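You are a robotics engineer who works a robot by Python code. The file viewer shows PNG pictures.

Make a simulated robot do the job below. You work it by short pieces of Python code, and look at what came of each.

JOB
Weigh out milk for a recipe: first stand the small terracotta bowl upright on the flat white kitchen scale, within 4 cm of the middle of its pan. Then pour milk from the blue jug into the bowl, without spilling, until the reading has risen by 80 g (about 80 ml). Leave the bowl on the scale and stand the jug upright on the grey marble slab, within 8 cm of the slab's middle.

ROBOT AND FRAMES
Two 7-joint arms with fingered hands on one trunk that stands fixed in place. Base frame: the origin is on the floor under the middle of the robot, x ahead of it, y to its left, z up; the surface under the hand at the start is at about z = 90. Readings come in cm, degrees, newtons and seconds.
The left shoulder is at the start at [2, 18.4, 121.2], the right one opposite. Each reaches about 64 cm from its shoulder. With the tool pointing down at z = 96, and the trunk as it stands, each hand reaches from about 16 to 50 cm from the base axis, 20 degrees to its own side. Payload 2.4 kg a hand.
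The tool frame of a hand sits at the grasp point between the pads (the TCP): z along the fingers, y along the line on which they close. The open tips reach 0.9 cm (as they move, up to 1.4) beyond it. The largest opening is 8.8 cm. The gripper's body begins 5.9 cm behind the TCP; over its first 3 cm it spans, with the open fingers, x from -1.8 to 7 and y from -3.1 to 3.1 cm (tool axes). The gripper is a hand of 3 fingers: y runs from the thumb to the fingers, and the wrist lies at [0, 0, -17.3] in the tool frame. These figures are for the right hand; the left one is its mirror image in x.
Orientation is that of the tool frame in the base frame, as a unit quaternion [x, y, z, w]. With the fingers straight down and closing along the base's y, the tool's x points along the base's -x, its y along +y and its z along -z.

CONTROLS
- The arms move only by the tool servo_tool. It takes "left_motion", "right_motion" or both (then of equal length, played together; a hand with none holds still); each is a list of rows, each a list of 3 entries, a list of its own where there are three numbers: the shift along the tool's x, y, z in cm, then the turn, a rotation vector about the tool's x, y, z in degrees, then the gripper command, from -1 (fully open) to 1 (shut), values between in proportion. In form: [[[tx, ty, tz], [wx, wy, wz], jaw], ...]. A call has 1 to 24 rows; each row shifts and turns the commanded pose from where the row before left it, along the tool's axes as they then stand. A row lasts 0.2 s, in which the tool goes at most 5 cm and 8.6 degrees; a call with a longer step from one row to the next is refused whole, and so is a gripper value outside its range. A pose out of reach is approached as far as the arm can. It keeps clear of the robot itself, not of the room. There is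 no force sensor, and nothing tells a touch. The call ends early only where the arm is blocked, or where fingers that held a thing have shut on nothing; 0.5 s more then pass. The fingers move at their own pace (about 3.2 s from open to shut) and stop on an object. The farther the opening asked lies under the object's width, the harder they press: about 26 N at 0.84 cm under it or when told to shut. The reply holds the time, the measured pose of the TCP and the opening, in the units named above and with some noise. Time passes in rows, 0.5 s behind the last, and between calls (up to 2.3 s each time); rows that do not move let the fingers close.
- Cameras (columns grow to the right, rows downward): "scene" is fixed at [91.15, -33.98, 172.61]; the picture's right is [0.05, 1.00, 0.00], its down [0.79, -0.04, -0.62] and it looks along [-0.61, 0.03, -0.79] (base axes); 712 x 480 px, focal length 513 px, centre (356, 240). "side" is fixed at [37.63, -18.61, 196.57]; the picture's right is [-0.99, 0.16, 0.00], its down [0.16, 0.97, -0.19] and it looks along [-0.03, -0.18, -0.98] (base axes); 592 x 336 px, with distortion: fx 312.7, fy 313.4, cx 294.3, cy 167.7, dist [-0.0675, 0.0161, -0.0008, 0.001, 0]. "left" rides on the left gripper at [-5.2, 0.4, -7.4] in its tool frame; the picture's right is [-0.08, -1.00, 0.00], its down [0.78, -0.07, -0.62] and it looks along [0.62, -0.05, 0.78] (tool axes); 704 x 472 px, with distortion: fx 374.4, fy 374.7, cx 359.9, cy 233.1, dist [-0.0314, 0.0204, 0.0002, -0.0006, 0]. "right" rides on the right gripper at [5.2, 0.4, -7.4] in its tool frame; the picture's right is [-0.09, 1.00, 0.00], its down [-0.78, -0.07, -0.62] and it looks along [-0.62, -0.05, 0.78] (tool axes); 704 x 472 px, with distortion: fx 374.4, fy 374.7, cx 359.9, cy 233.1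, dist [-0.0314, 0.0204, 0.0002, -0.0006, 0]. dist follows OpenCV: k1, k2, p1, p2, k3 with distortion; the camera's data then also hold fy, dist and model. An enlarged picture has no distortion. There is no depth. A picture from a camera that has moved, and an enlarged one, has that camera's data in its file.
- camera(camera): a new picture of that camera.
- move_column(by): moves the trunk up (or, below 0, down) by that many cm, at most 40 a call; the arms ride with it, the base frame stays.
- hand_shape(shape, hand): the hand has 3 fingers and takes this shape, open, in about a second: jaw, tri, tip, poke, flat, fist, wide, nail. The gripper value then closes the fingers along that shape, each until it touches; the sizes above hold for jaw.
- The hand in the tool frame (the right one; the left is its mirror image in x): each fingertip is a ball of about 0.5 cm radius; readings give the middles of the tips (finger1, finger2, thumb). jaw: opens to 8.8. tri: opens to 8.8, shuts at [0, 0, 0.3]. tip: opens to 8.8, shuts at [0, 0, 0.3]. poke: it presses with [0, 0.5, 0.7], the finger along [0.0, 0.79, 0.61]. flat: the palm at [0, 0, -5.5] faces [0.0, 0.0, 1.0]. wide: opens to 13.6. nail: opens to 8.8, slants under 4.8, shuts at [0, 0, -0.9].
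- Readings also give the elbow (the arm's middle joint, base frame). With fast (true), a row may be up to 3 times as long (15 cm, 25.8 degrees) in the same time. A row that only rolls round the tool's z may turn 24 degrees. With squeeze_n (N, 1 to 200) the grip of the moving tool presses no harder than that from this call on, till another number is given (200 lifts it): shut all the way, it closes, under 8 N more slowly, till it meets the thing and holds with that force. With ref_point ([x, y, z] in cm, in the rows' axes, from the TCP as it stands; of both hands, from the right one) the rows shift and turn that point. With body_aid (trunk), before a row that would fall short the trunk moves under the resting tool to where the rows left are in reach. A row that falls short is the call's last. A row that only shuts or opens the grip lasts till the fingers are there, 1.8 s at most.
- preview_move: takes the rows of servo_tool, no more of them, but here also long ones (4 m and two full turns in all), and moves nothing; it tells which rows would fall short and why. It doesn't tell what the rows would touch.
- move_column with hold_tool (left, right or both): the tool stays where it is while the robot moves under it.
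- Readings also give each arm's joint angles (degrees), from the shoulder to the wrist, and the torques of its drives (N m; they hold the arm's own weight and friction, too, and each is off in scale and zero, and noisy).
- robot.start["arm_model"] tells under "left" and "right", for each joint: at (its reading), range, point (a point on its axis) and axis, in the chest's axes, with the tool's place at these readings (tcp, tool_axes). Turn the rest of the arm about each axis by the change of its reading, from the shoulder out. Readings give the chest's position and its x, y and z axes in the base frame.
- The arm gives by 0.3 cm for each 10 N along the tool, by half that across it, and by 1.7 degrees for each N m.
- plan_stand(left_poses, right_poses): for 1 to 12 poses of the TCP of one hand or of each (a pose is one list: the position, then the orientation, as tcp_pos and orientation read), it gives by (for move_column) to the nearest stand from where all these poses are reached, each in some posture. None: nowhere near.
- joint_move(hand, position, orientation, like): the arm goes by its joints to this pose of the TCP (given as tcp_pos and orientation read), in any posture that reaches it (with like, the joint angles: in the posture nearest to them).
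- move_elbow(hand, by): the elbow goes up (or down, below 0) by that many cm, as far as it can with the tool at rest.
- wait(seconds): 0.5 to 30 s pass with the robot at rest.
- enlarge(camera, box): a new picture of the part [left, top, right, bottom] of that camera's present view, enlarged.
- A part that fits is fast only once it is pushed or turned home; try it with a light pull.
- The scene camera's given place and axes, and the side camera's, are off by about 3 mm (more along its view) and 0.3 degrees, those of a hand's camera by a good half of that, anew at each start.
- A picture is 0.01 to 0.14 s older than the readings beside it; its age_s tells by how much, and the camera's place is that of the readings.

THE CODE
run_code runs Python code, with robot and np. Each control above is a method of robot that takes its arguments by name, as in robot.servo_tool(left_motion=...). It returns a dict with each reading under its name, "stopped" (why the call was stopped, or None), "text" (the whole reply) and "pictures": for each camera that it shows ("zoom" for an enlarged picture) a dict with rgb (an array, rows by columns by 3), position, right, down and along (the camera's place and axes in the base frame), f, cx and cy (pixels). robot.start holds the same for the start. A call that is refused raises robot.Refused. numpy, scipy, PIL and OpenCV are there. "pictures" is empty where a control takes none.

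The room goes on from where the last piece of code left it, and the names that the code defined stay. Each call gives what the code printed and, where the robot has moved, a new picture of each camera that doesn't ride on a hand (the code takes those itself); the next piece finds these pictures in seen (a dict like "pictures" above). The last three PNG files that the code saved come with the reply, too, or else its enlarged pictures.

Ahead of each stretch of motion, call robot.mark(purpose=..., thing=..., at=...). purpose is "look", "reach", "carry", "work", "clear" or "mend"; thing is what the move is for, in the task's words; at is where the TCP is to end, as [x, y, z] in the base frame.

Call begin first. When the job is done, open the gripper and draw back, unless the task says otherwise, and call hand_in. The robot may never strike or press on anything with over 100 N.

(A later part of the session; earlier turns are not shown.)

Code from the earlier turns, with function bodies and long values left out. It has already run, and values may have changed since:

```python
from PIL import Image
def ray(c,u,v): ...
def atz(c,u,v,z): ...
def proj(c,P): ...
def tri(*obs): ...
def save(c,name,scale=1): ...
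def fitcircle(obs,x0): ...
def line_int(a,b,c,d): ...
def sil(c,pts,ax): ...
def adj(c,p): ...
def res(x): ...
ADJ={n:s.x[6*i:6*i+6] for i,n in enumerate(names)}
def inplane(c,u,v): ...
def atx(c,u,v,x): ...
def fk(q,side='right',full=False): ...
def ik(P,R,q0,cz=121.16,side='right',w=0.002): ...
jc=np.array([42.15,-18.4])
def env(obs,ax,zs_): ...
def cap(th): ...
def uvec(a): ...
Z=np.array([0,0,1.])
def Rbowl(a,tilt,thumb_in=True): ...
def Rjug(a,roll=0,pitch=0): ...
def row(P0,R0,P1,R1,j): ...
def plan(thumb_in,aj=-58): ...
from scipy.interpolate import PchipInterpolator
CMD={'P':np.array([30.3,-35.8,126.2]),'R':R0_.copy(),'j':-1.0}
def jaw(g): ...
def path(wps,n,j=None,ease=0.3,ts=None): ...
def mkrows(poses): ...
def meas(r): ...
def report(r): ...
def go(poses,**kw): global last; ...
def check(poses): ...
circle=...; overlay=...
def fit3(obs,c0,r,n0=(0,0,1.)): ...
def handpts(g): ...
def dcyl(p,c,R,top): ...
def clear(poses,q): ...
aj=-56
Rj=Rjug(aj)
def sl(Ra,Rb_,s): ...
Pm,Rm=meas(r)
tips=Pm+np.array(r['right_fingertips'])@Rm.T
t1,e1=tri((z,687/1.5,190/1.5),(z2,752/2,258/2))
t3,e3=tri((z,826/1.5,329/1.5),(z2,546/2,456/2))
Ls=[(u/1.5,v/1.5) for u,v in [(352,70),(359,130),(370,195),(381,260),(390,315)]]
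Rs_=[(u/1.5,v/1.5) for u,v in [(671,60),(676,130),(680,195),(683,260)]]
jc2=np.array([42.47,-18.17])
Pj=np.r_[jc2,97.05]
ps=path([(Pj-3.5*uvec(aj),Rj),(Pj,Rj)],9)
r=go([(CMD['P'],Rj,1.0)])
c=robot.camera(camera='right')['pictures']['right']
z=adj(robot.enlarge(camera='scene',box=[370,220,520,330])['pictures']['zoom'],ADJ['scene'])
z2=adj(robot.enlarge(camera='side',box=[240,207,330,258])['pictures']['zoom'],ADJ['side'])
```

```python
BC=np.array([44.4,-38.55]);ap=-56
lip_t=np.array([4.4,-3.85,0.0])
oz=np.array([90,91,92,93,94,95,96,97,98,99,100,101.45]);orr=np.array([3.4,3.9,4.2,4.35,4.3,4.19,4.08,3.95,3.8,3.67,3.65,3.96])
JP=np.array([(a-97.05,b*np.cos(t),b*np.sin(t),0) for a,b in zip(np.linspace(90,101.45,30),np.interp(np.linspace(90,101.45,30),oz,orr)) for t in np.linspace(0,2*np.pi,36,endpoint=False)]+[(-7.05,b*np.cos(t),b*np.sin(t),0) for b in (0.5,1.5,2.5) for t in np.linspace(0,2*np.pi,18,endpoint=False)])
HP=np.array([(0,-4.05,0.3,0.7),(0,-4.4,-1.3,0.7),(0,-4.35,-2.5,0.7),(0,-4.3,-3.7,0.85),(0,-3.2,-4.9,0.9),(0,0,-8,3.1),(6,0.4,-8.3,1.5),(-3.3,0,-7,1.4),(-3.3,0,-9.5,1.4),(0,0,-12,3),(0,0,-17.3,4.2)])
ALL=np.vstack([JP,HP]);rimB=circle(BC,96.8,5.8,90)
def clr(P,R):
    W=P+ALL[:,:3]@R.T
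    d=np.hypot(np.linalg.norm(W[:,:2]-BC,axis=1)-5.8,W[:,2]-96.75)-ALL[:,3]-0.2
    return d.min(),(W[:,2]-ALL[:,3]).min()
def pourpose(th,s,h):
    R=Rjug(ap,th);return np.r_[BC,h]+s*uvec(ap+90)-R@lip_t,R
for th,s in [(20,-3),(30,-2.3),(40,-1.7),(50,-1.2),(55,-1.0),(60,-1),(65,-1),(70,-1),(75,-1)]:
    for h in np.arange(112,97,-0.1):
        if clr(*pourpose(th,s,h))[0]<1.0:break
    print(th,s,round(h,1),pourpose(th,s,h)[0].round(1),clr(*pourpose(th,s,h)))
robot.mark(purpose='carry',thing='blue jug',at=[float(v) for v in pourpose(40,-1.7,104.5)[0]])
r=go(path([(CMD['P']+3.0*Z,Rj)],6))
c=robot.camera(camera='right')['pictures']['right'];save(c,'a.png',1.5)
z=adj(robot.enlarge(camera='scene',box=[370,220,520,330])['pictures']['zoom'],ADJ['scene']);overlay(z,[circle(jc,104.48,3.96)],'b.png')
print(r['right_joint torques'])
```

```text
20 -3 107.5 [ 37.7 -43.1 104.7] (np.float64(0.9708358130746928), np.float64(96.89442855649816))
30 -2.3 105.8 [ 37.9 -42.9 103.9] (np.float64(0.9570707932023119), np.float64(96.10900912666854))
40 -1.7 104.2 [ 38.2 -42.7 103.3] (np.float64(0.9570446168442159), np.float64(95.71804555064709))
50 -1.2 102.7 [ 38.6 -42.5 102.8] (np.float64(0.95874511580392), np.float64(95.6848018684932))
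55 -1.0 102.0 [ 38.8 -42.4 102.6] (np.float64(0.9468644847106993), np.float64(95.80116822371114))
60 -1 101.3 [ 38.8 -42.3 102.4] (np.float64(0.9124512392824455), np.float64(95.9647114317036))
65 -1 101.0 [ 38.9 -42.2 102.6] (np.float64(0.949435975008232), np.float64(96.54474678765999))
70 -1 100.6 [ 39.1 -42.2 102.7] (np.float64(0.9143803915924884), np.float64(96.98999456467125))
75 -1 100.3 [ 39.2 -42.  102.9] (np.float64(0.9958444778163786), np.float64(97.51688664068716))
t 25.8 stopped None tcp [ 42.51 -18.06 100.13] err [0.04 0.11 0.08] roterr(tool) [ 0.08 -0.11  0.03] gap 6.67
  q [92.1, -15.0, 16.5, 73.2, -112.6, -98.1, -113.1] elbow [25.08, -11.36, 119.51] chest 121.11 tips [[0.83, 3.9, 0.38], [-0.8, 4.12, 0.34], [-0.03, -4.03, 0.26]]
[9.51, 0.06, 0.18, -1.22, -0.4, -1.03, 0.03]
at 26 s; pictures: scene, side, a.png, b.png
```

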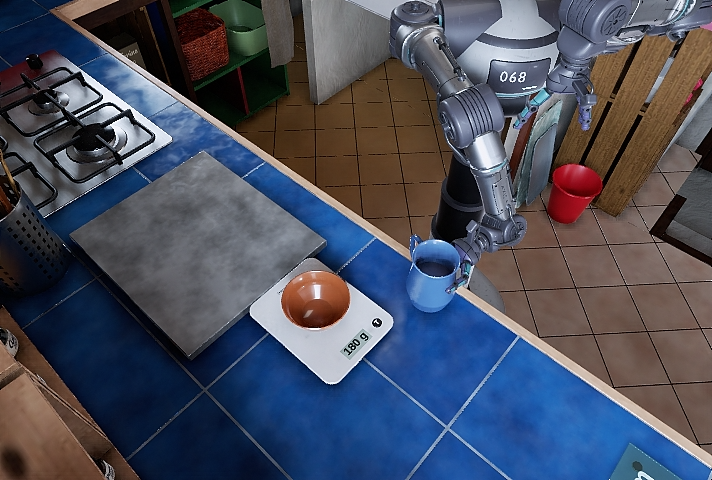

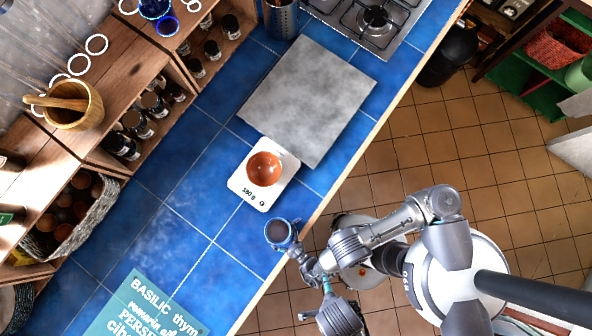

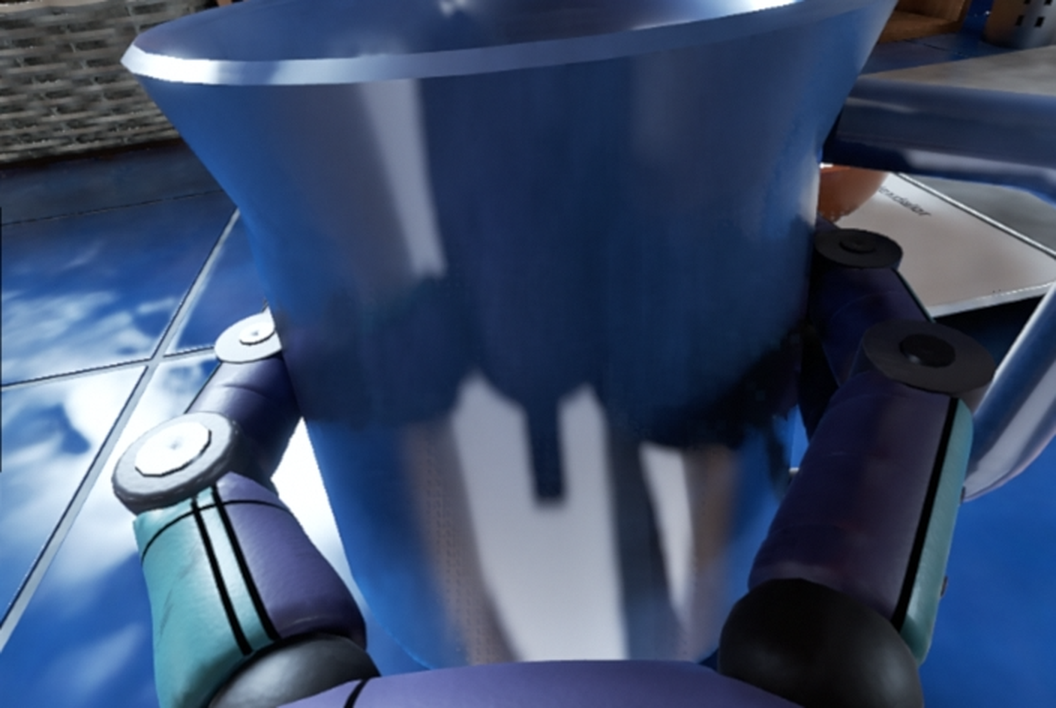

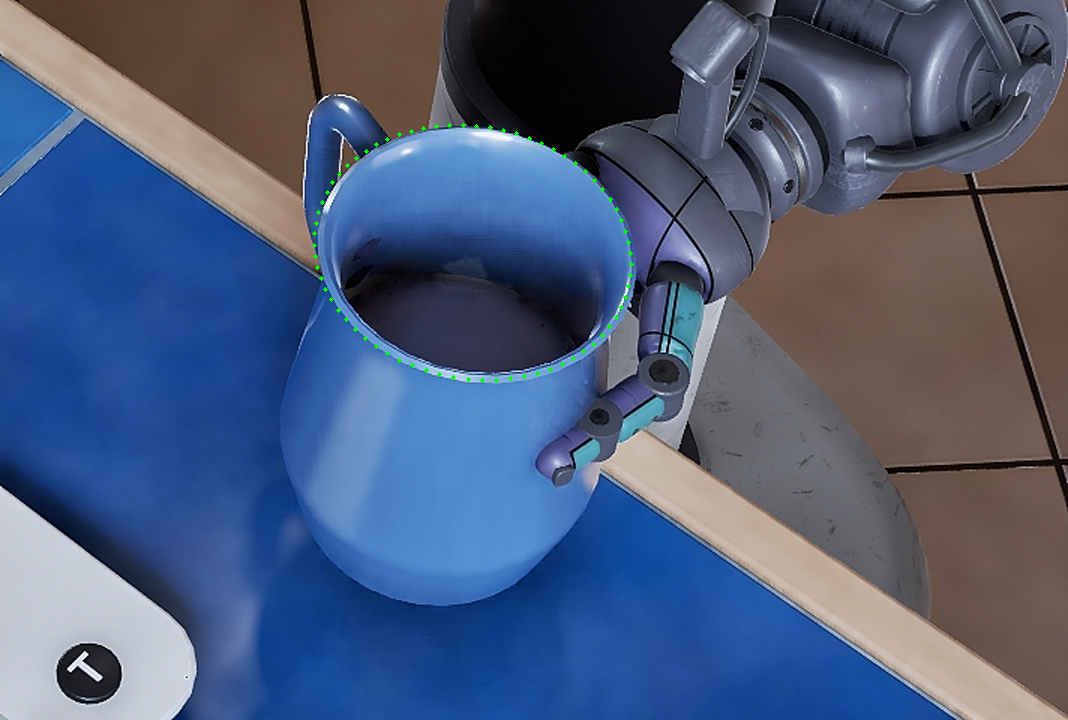

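```python
TH=[0,20,30,40,50,55,60,65,70,75,85]
fs=PchipInterpolator(TH,[-4.6,-3,-2.3,-1.7,-1.25,-1.1,-1.1,-1.1,-1.1,-1.1,-1.1]);fh=PchipInterpolator(TH,[110.6,108.0,106.3,104.6,102.95,102.2,101.55,101.15,100.8,100.45,99.9])
def PP(th): return pourpose(th,float(fs(th)),float(fh(th)))
ps=path([(np.array([40.2,-25.5,105.8]),Rj),(np.array([37.8,-36,106.6]),Rj),PP(10)],18,ease=0.4)
print([round(clr(P,R)[0],1) for P,R,j in ps])
ok=check(ps) and check([ps[5],ps[11],ps[-1]]+[PP(t)+(1.0,) for t in (30,45,55,65,72,80)])
if ok:
    r=go(ps)
    def tilt(a,b,n,ease=0.35):
        m=(np.arange(n)+0.5)/n;v=np.minimum(1,np.minimum(m,1-m)/ease) if ease else np.ones(n);s=np.cumsum(v)/v.sum()
        return [PP(a+(b-a)*x)+(1.0,) for x in s]
    robot.mark(purpose='work',thing='milk from the blue jug into the bowl',at=[float(v) for v in PP(68)[0]])
    r=go(tilt(10,45,11));th=45
    def look(ov=True):
        global c,z,z2
        Pm,Rm=meas(last);rim=Pm+np.array([-0.2,-0.15,0.1])+np.array([(4.4,3.96*np.cos(t),3.96*np.sin(t)) for t in np.linspace(0,2*np.pi,36,endpoint=False)])@Rm.T
        c=robot.camera(camera='right')['pictures']['right'];save(c,'a.png')
        z=adj(robot.enlarge(camera='scene',box=[225,205,440,365])['pictures']['zoom'],ADJ['scene']);overlay(z,[rim] if ov else [],'b.png')
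        z2=adj(robot.enlarge(camera='side',box=[215,130,345,210])['pictures']['zoom'],ADJ['side']);overlay(z2,[rim] if ov else [],'c.png',1.5)
    look()
```

```text
[np.float64(10.0), np.float64(9.7), np.float64(9.1), np.float64(8.4), np.float64(7.5), np.float64(6.5), np.float64(5.2), np.float64(3.7), np.float64(2.6), np.float64(2.5), np.float64(2.6), np.float64(2.6), np.float64(2.4), np.float64(2.0), np.float64(1.7), np.float64(1.5), np.float64(1.3), np.float64(1.3)]
max step 2.65 2.51
every row is in reach
right fingertips at the last pose, as now bent (base frame): [[34.6, -45.5, 107.2], [34.2, -45.7, 105.7], [40.9, -41.2, 105.0]]
max step 14.47 20.0
every row is in reach
right fingertips at the last pose, as now bent (base frame): [[39.6, -42.2, 107.1], [38.2, -43.0, 107.1], [40.1, -41.7, 99.2]]
t 29.7 stopped None tcp [ 37.51 -43.03 105.76] err [0.01 0.17 0.01] roterr(tool) [-0.05  0.1   0.13] gap 6.68
  q [111.6, 13.6, -13.5, 106.5, -141.5, -81.7, -96.7] elbow [24.45, -24.48, 127.59] chest 121.21 tips [[0.83, 3.9, 0.38], [-0.8, 4.12, 0.34], [-0.03, -4.03, 0.26]]
t 32.4 stopped None tcp [ 38.31 -42.63 103.26] err [-0.05 -0.   -0.11] roterr(tool) [ 0.16 -0.08 -0.09] gap 6.65
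  q [103.5, 5.1, -18.4, 100.6, -134.0, -75.5, -126.1] elbow [25.62, -21.53, 124.07] chest 121.06 tips [[0.83, 3.9, 0.38], [-0.81, 4.0, 0.39], [-0.01, -4.12, 0.34]]
at 32 s; pictures: scene, side, a.png, b.png, c.png
```

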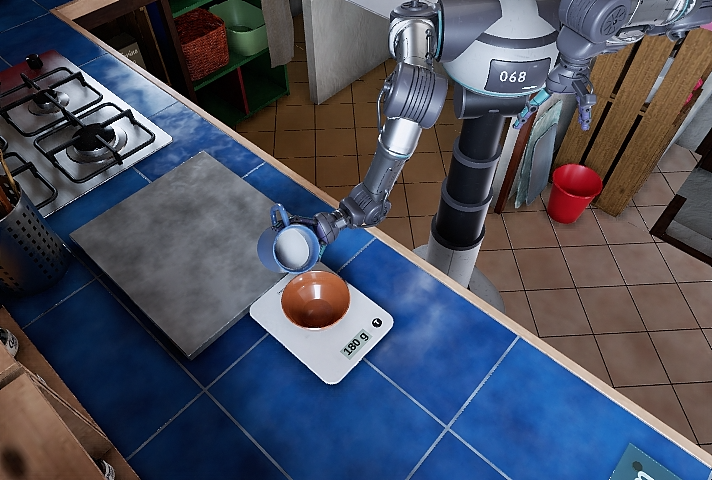

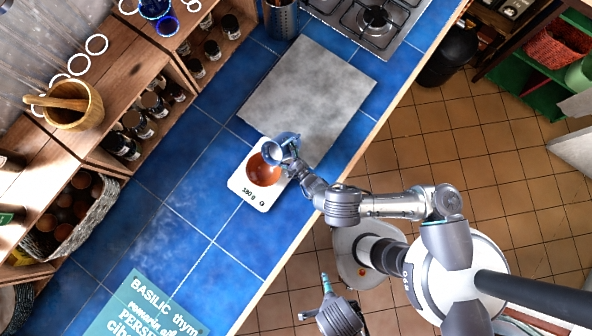

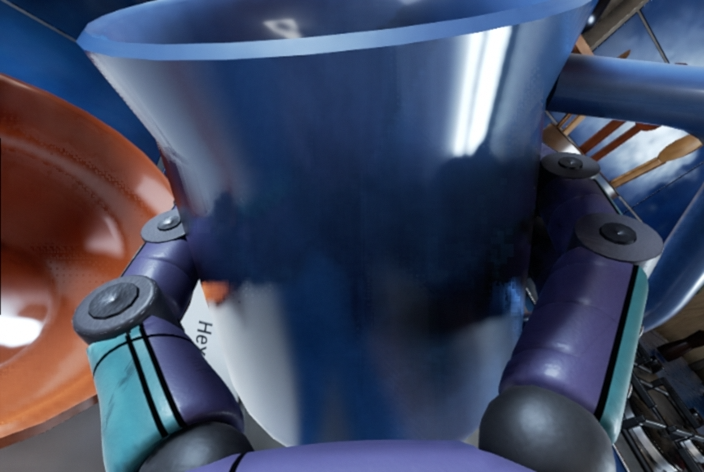

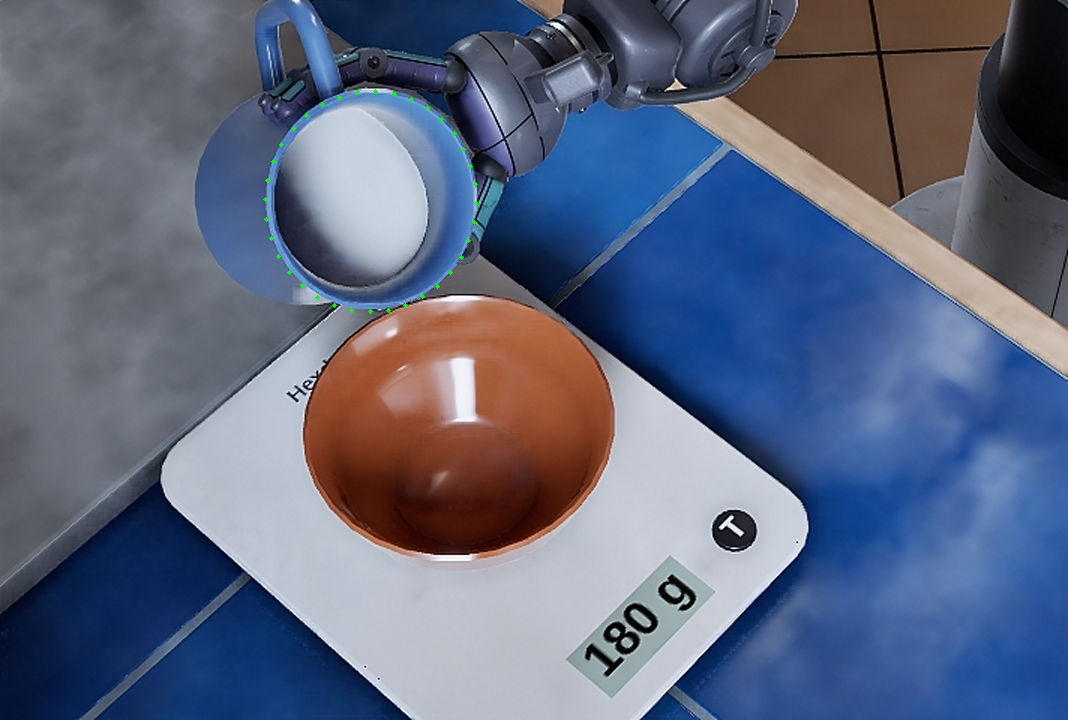

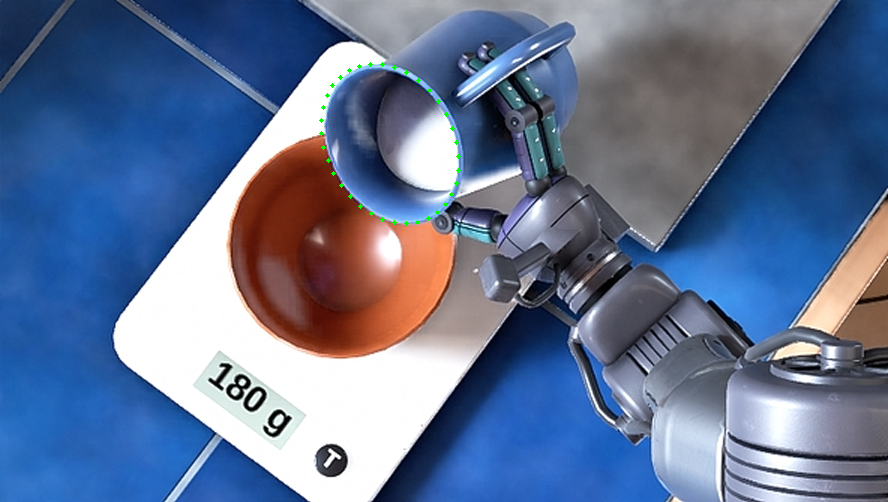

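```python
r=go(tilt(45,60,12,0.45));th=60
look(False)
```

```text
t 35.2 stopped None tcp [ 38.73 -42.4  102.6 ] err [-0.   -0.03 -0.08] roterr(tool) [-0.14  0.07 -0.07] gap 6.47
  q [100.9, 2.1, -20.4, 98.2, -131.1, -73.0, -139.7] elbow [26.19, -20.12, 123.45] chest 121.05 tips [[0.82, 3.76, 0.36], [-0.81, 4.0, 0.39], [-0.01, -4.09, 0.24]]
at 36 s; pictures: scene, side, a.png, b.png, c.png
```

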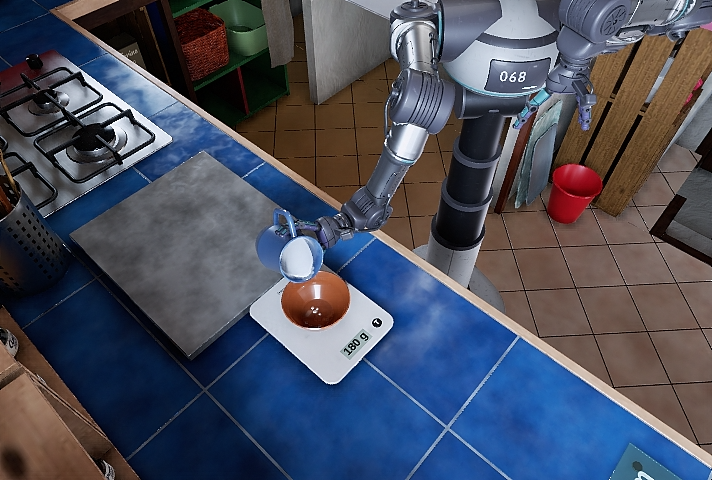

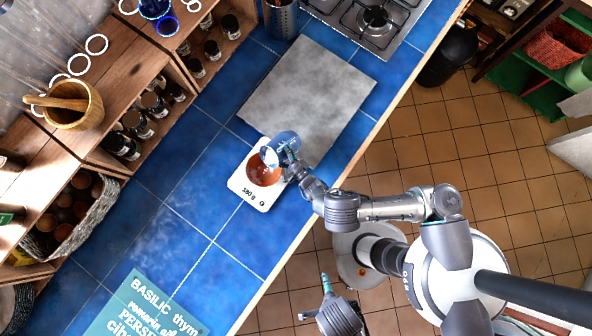

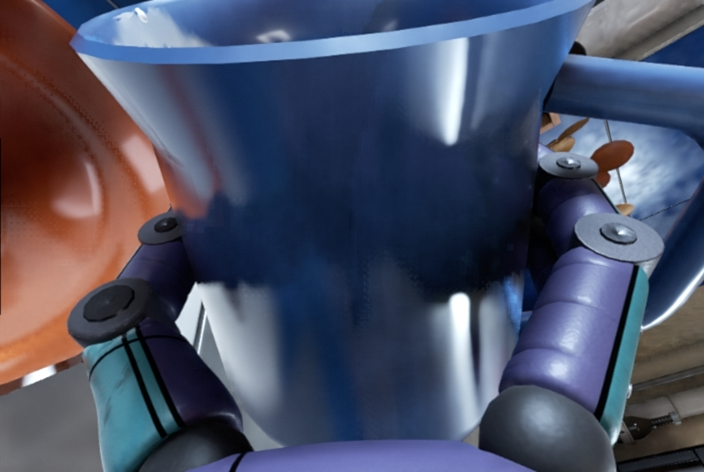

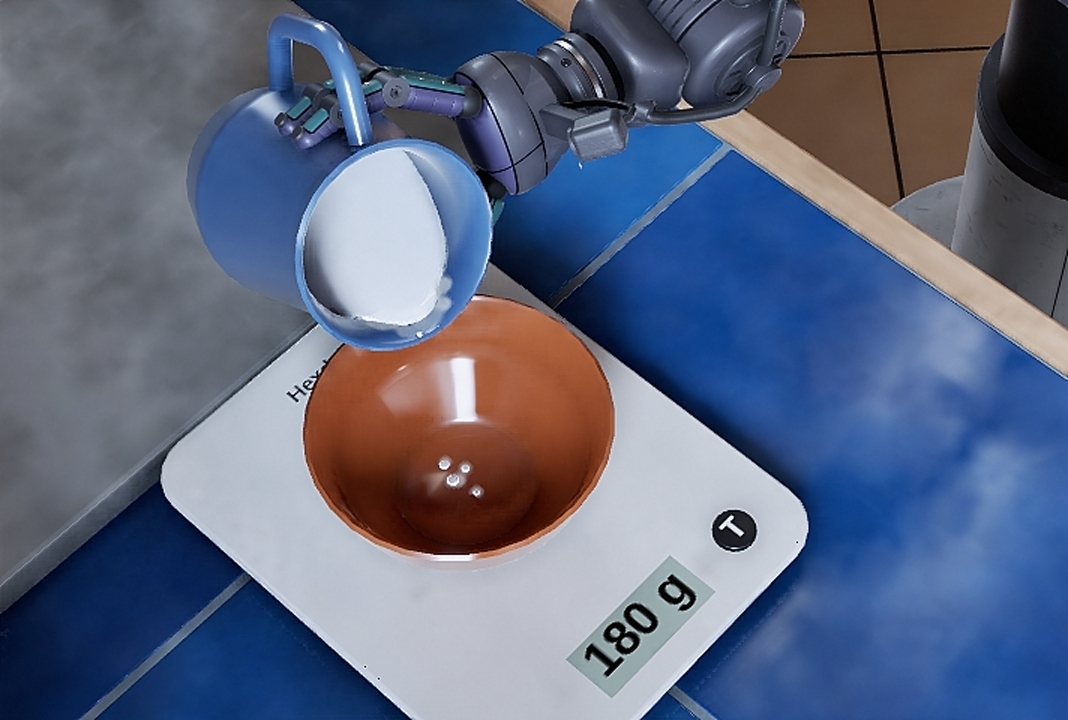

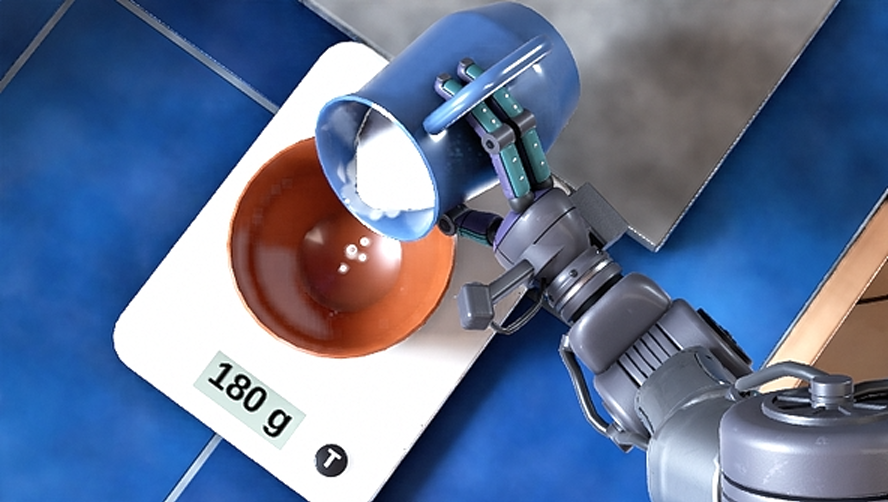

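```python
def disp():
    rr=robot.enlarge(camera='scene',box=[265,235,400,365]);return rr['pictures']['zoom']
def strip(ims,name):
    a=[np.array(i['rgb']).astype(np.uint8)[:,110:600] for i in ims];Image.fromarray(np.hstack(a)).save(name)
r=go(tilt(60,65,9,0.3));th=65
ims=[disp()]
r=robot.wait(seconds=0.8);print(r['time']);ims.append(disp())
strip(ims,'d.png')
c=robot.camera(camera='right')['pictures']['right'];save(c,'a.png')
```

```text
t 38.1 stopped None tcp [ 38.79 -42.2  102.81] err [-0.04  0.1   0.03] roterr(tool) [0.02 0.03 0.11] gap 6.46
  q [100.9, 0.7, -21.5, 98.5, -130.2, -71.7, -143.9] elbow [25.92, -19.84, 123.51] chest 121.05 tips [[0.82, 3.76, 0.36], [-0.76, 3.93, 0.31], [-0.01, -4.09, 0.24]]
39.6
at 41 s; pictures: scene, side, d.png, a.png
```

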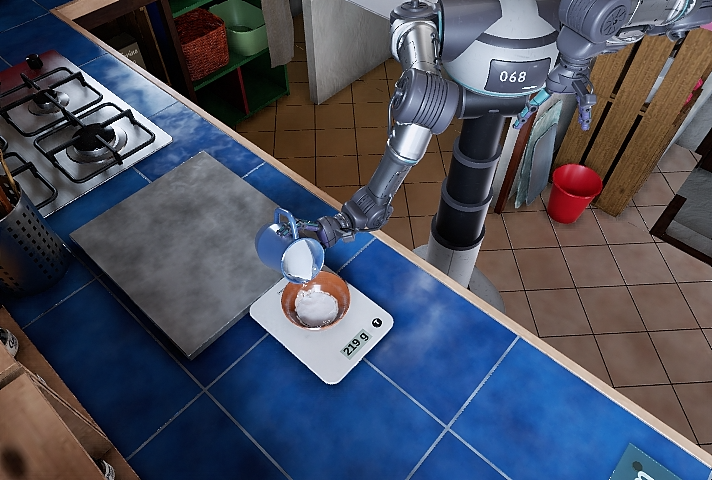

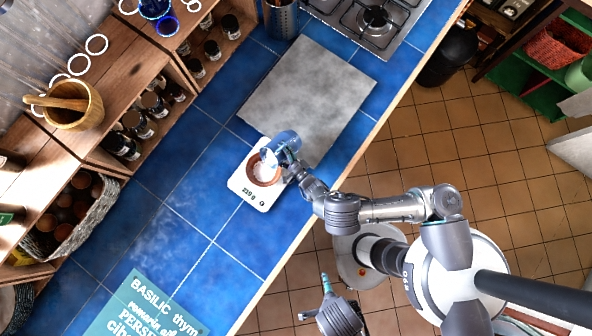

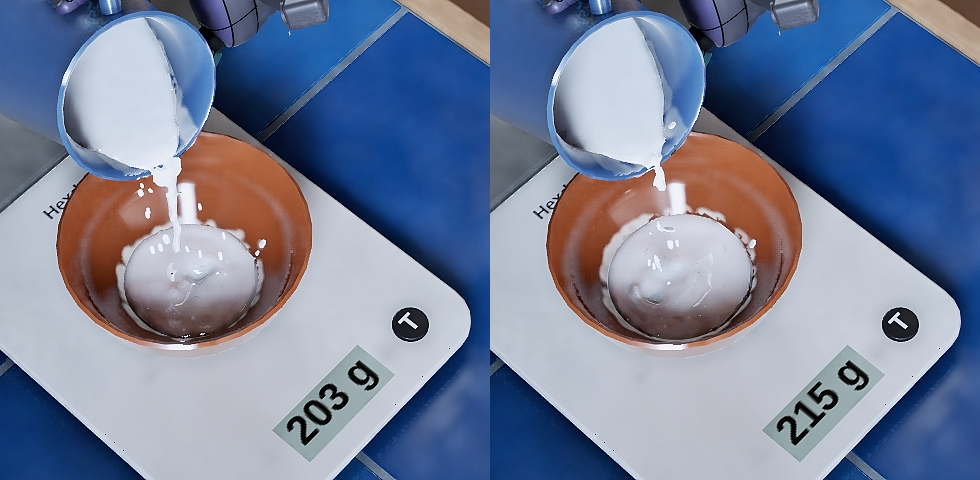

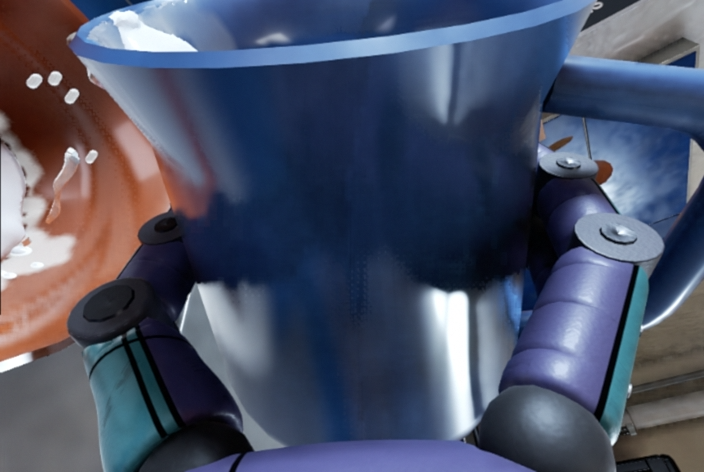

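```python
fs=lambda t: np.interp(t,[0,20,30,40,50,55,60,65,68.5,85],[-4.6,-3,-2.3,-1.7,-1.25,-1.1,-1.1,-1.1,-0.8,-0.8])
r=go(tilt(65,68.5,6,0.3));th=68.5
ims=[disp()]
r=robot.wait(seconds=0.8);print(r['time']);ims.append(disp())
strip(ims,'d.png')
```

```text
t 45.6 stopped None tcp [ 39.21 -41.9  102.8 ] err [ 0.04  0.18 -0.07] roterr(tool) [-0.17  0.09 -0.  ] gap 6.46
  q [100.6, -0.6, -22.0, 97.7, -128.8, -70.7, -147.8] elbow [25.87, -19.26, 123.13] chest 121.05 tips [[0.82, 3.76, 0.36], [-0.74, 3.96, 0.28], [-0.01, -4.09, 0.24]]
47.2
at 48 s; pictures: scene, side, d.png
```

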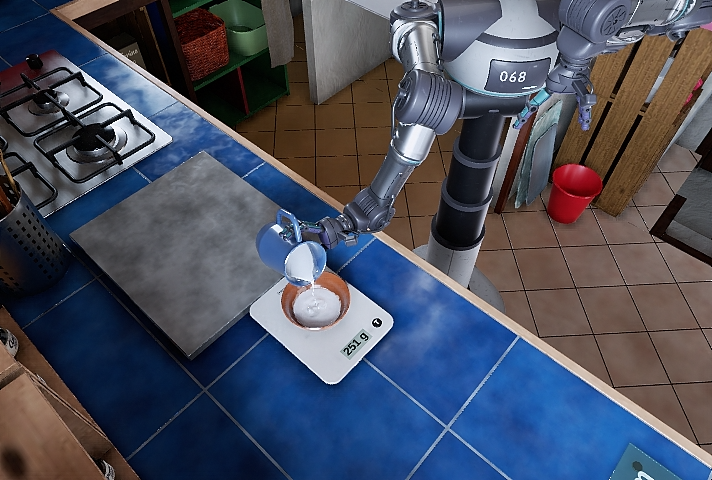

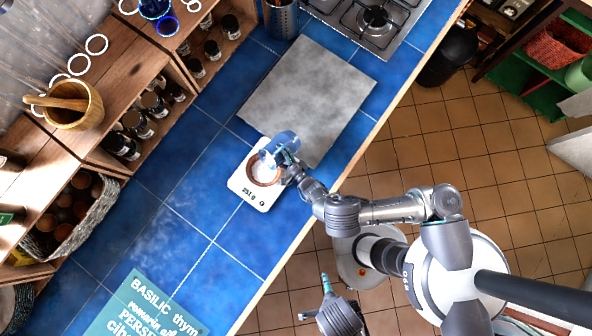

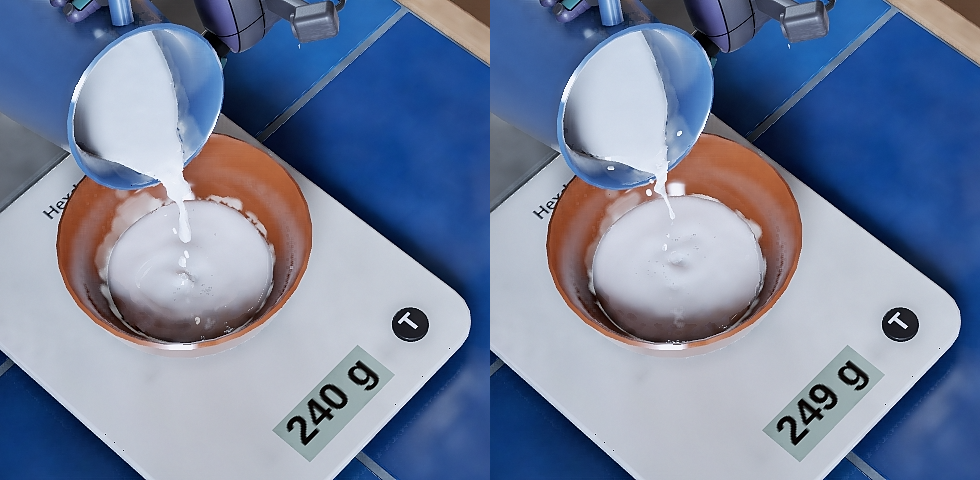

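```python
ims=[disp()]
r=go(tilt(68.5,69.2,2,0));th=69.2
ims.append(disp())
strip(ims,'d.png')
```

```text
t 52.2 stopped None tcp [ 39.2  -41.95 102.76] err [ 0.01  0.11 -0.13] roterr(tool) [ 0.14 -0.08 -0.13] gap 6.47
  q [100.6, -0.7, -22.3, 97.7, -128.9, -70.3, -148.5] elbow [26.0, -19.11, 123.46] chest 121.05 tips [[0.82, 3.76, 0.36], [-0.74, 3.96, 0.28], [-0.01, -4.09, 0.24]]
at 53 s; pictures: scene, side, d.png
```

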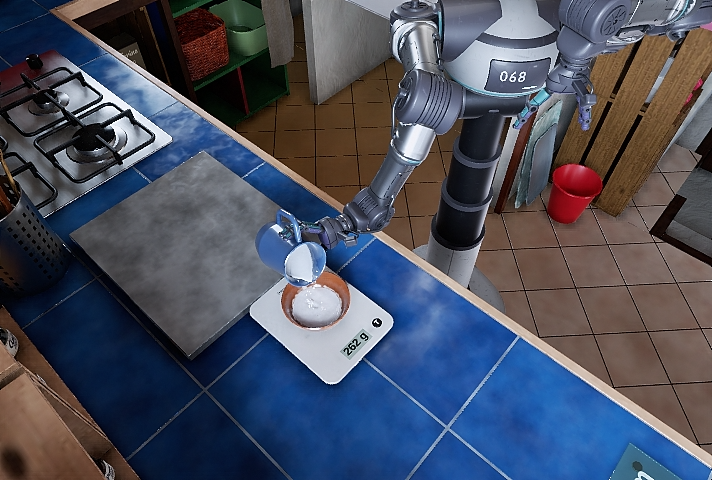

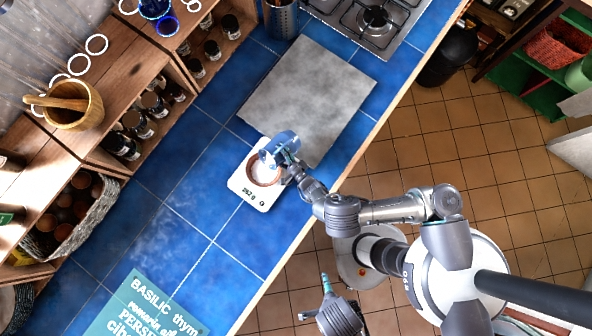

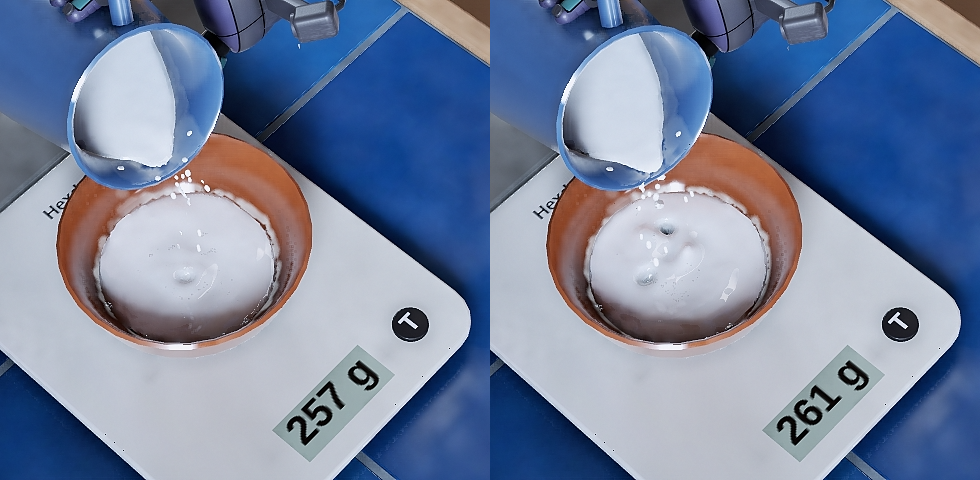

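```python
r=go([PP(t)+(1.0,) for t in (65,59,53,47,41,36,32,30)]);th=30
look(False)
```

```text
t 57.8 stopped None tcp [ 37.82 -42.86 104.33] err [-0.09  0.07 -0.08] roterr(tool) [ 0.16 -0.09  0.04] gap 6.46
  q [107.6, 8.8, -16.2, 103.9, -137.6, -78.4, -113.2] elbow [25.23, -23.05, 125.72] chest 120.99 tips [[0.82, 3.76, 0.36], [-0.74, 3.96, 0.28], [-0.01, -4.09, 0.24]]
at 58 s; pictures: scene, side, a.png, b.png, c.png
```

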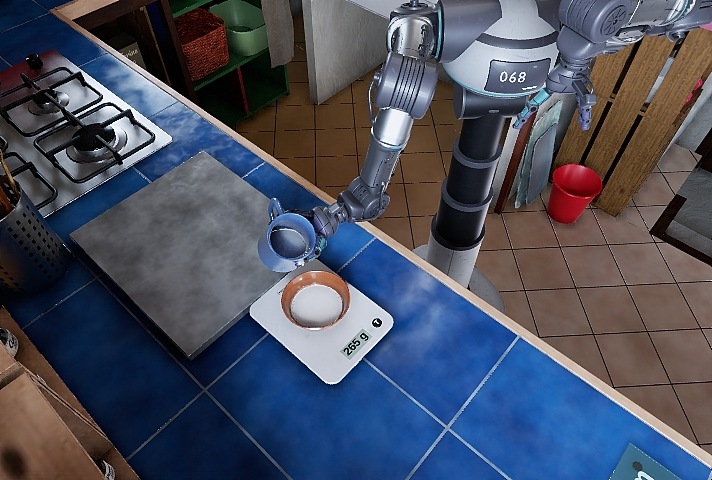

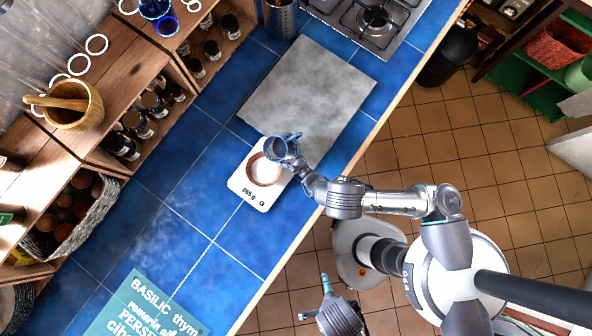

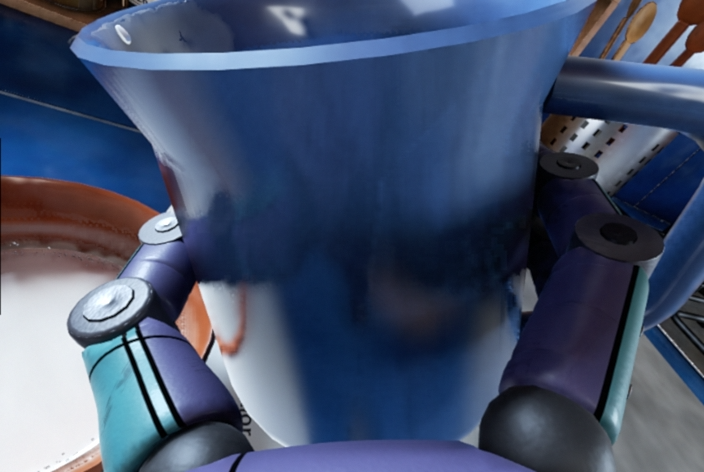

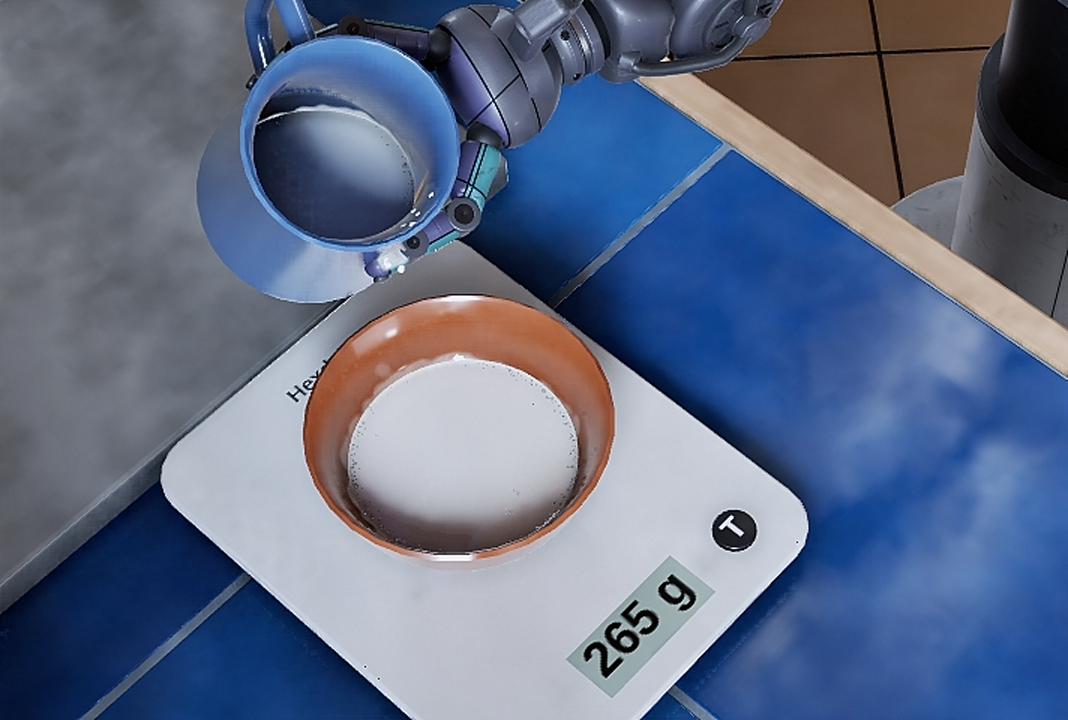

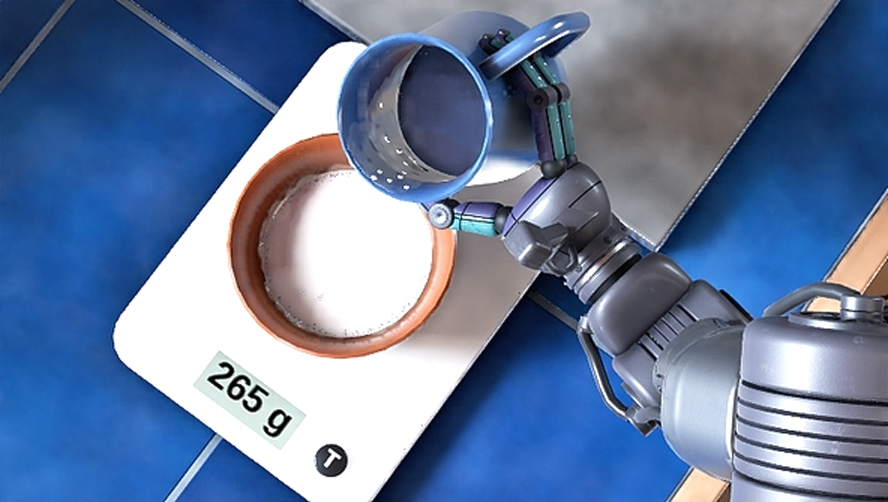

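```python
SC=np.array([25.8,-62.4]);Rs=Rjug(-66);Ps=np.r_[SC,99.1]
robot.mark(purpose='carry',thing='blue jug',at=[float(v) for v in Ps])
ps=path([(np.array([34.0,-48.0,104.5]),Rjug(-59,14)),(np.r_[SC+[1.3,2.2],102.3],Rjug(-65,0.5)),(Ps+0.5*Z,Rs)],17,ease=0.4)
print([tuple(np.round(clr(P,R),1).tolist()) for P,R,j in ps])
if check(ps):
    r=go(ps);print(r['right_joint torques'])
    c=robot.camera(camera='right')['pictures']['right'];save(c,'a.png')
    z=adj(robot.enlarge(camera='scene',box=[120,140,330,280])['pictures']['zoom'],ADJ['scene']);overlay(z,[circle(SC,104.0,3.96,36),circle(SC,92.5,3.4,36)],'b.png')
    z2=adj(robot.enlarge(camera='side',box=[245,55,385,135])['pictures']['zoom'],ADJ['side']);overlay(z2,[circle(SC,104.0,3.96,36),circle(SC,92.5,3.4,36)],'c.png',2)
```

```text
[(1.4, 96.6), (1.5, 96.6), (1.8, 96.6), (2.3, 96.7), (3.1, 96.7), (4.1, 96.8), (5.6, 96.8), (7.5, 96.9), (9.8, 96.7), (11.8, 96.4), (13.9, 96.0), (15.5, 95.5), (16.1, 95.0), (16.4, 94.1), (16.7, 93.2), (16.8, 92.7), (16.9, 92.6)]
max step 2.94 3.62
every row is in reach
right fingertips at the last pose, as now bent (base frame): [[22.5, -64.2, 100.4], [22.3, -64.2, 98.8], [29.6, -60.8, 99.6]]
t 62.1 stopped None tcp [ 25.79 -62.29  99.53] err [-0.01  0.11 -0.07] roterr(tool) [ 0.19  0.24 -0.23] gap 6.44
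  q [85.0, 34.7, -32.0, 77.8, -149.5, -65.4, -64.2] elbow [20.64, -33.23, 117.21] chest 121.04 tips [[0.82, 3.76, 0.36], [-0.74, 3.96, 0.28], [-0.01, -4.09, 0.24]]
[6.43, 0.21, -2.65, -0.7, 0.38, -0.75, 0.01]
at 62 s; pictures: scene, side, a.png, b.png, c.png
```

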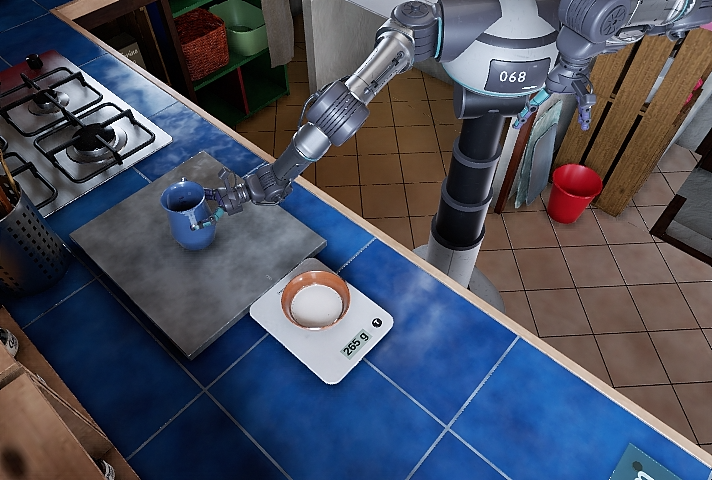

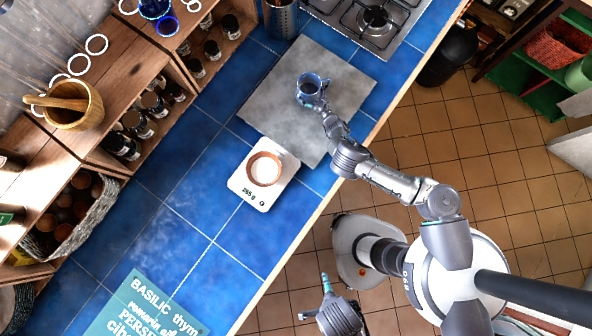

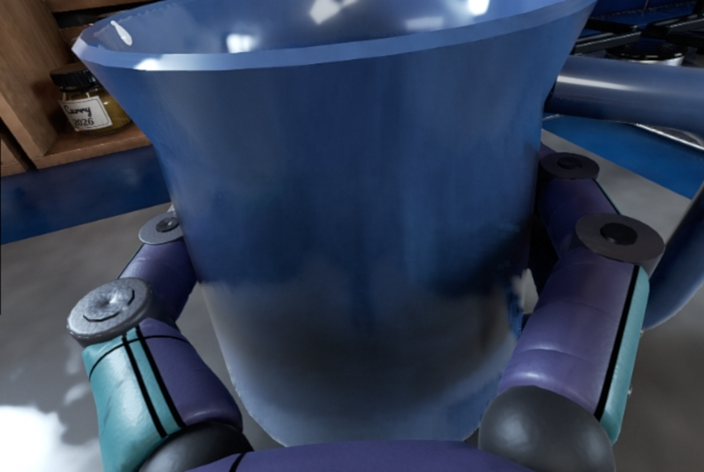

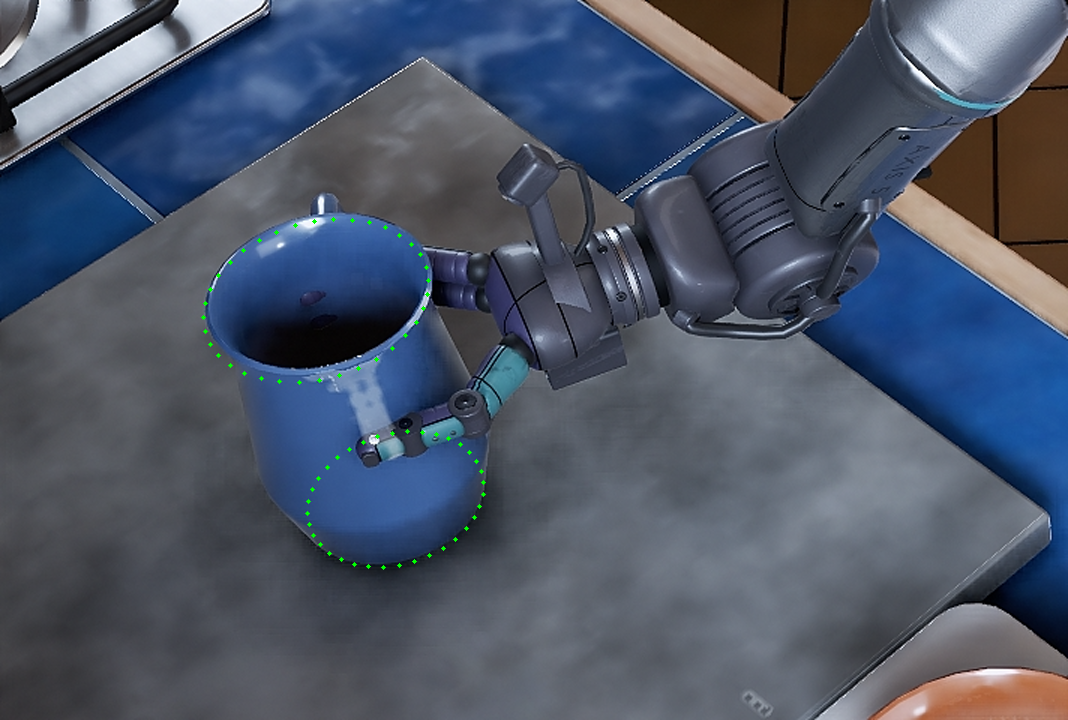

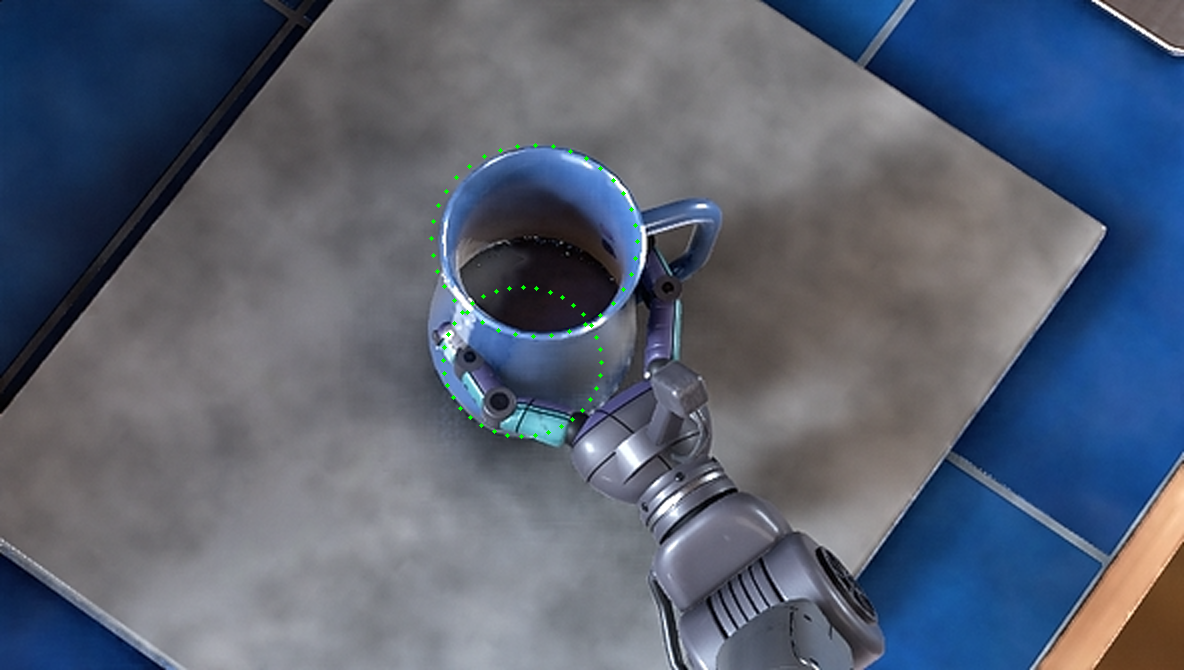

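```python
r=go(path([(Ps-0.1*Z,Rs)],4));print(r['right_joint torques'])
c=robot.camera(camera='right')['pictures']['right'];save(c,'a.png')
```

```text
t 63.1 stopped None tcp [ 25.7  -62.46  99.13] err [-0.1  -0.06  0.13] roterr(tool) [ 0.01  0.22 -0.05] gap 6.45
  q [83.6, 35.0, -31.2, 76.2, -148.9, -65.0, -64.5] elbow [20.48, -33.27, 116.72] chest 121.15 tips [[0.82, 3.76, 0.36], [-0.74, 3.96, 0.28], [-0.01, -4.09, 0.24]]
[4.25, -0.91, -0.31, 0.25, -0.33, 0.07, -0.13]
at 63 s; pictures: scene, side, a.png
```

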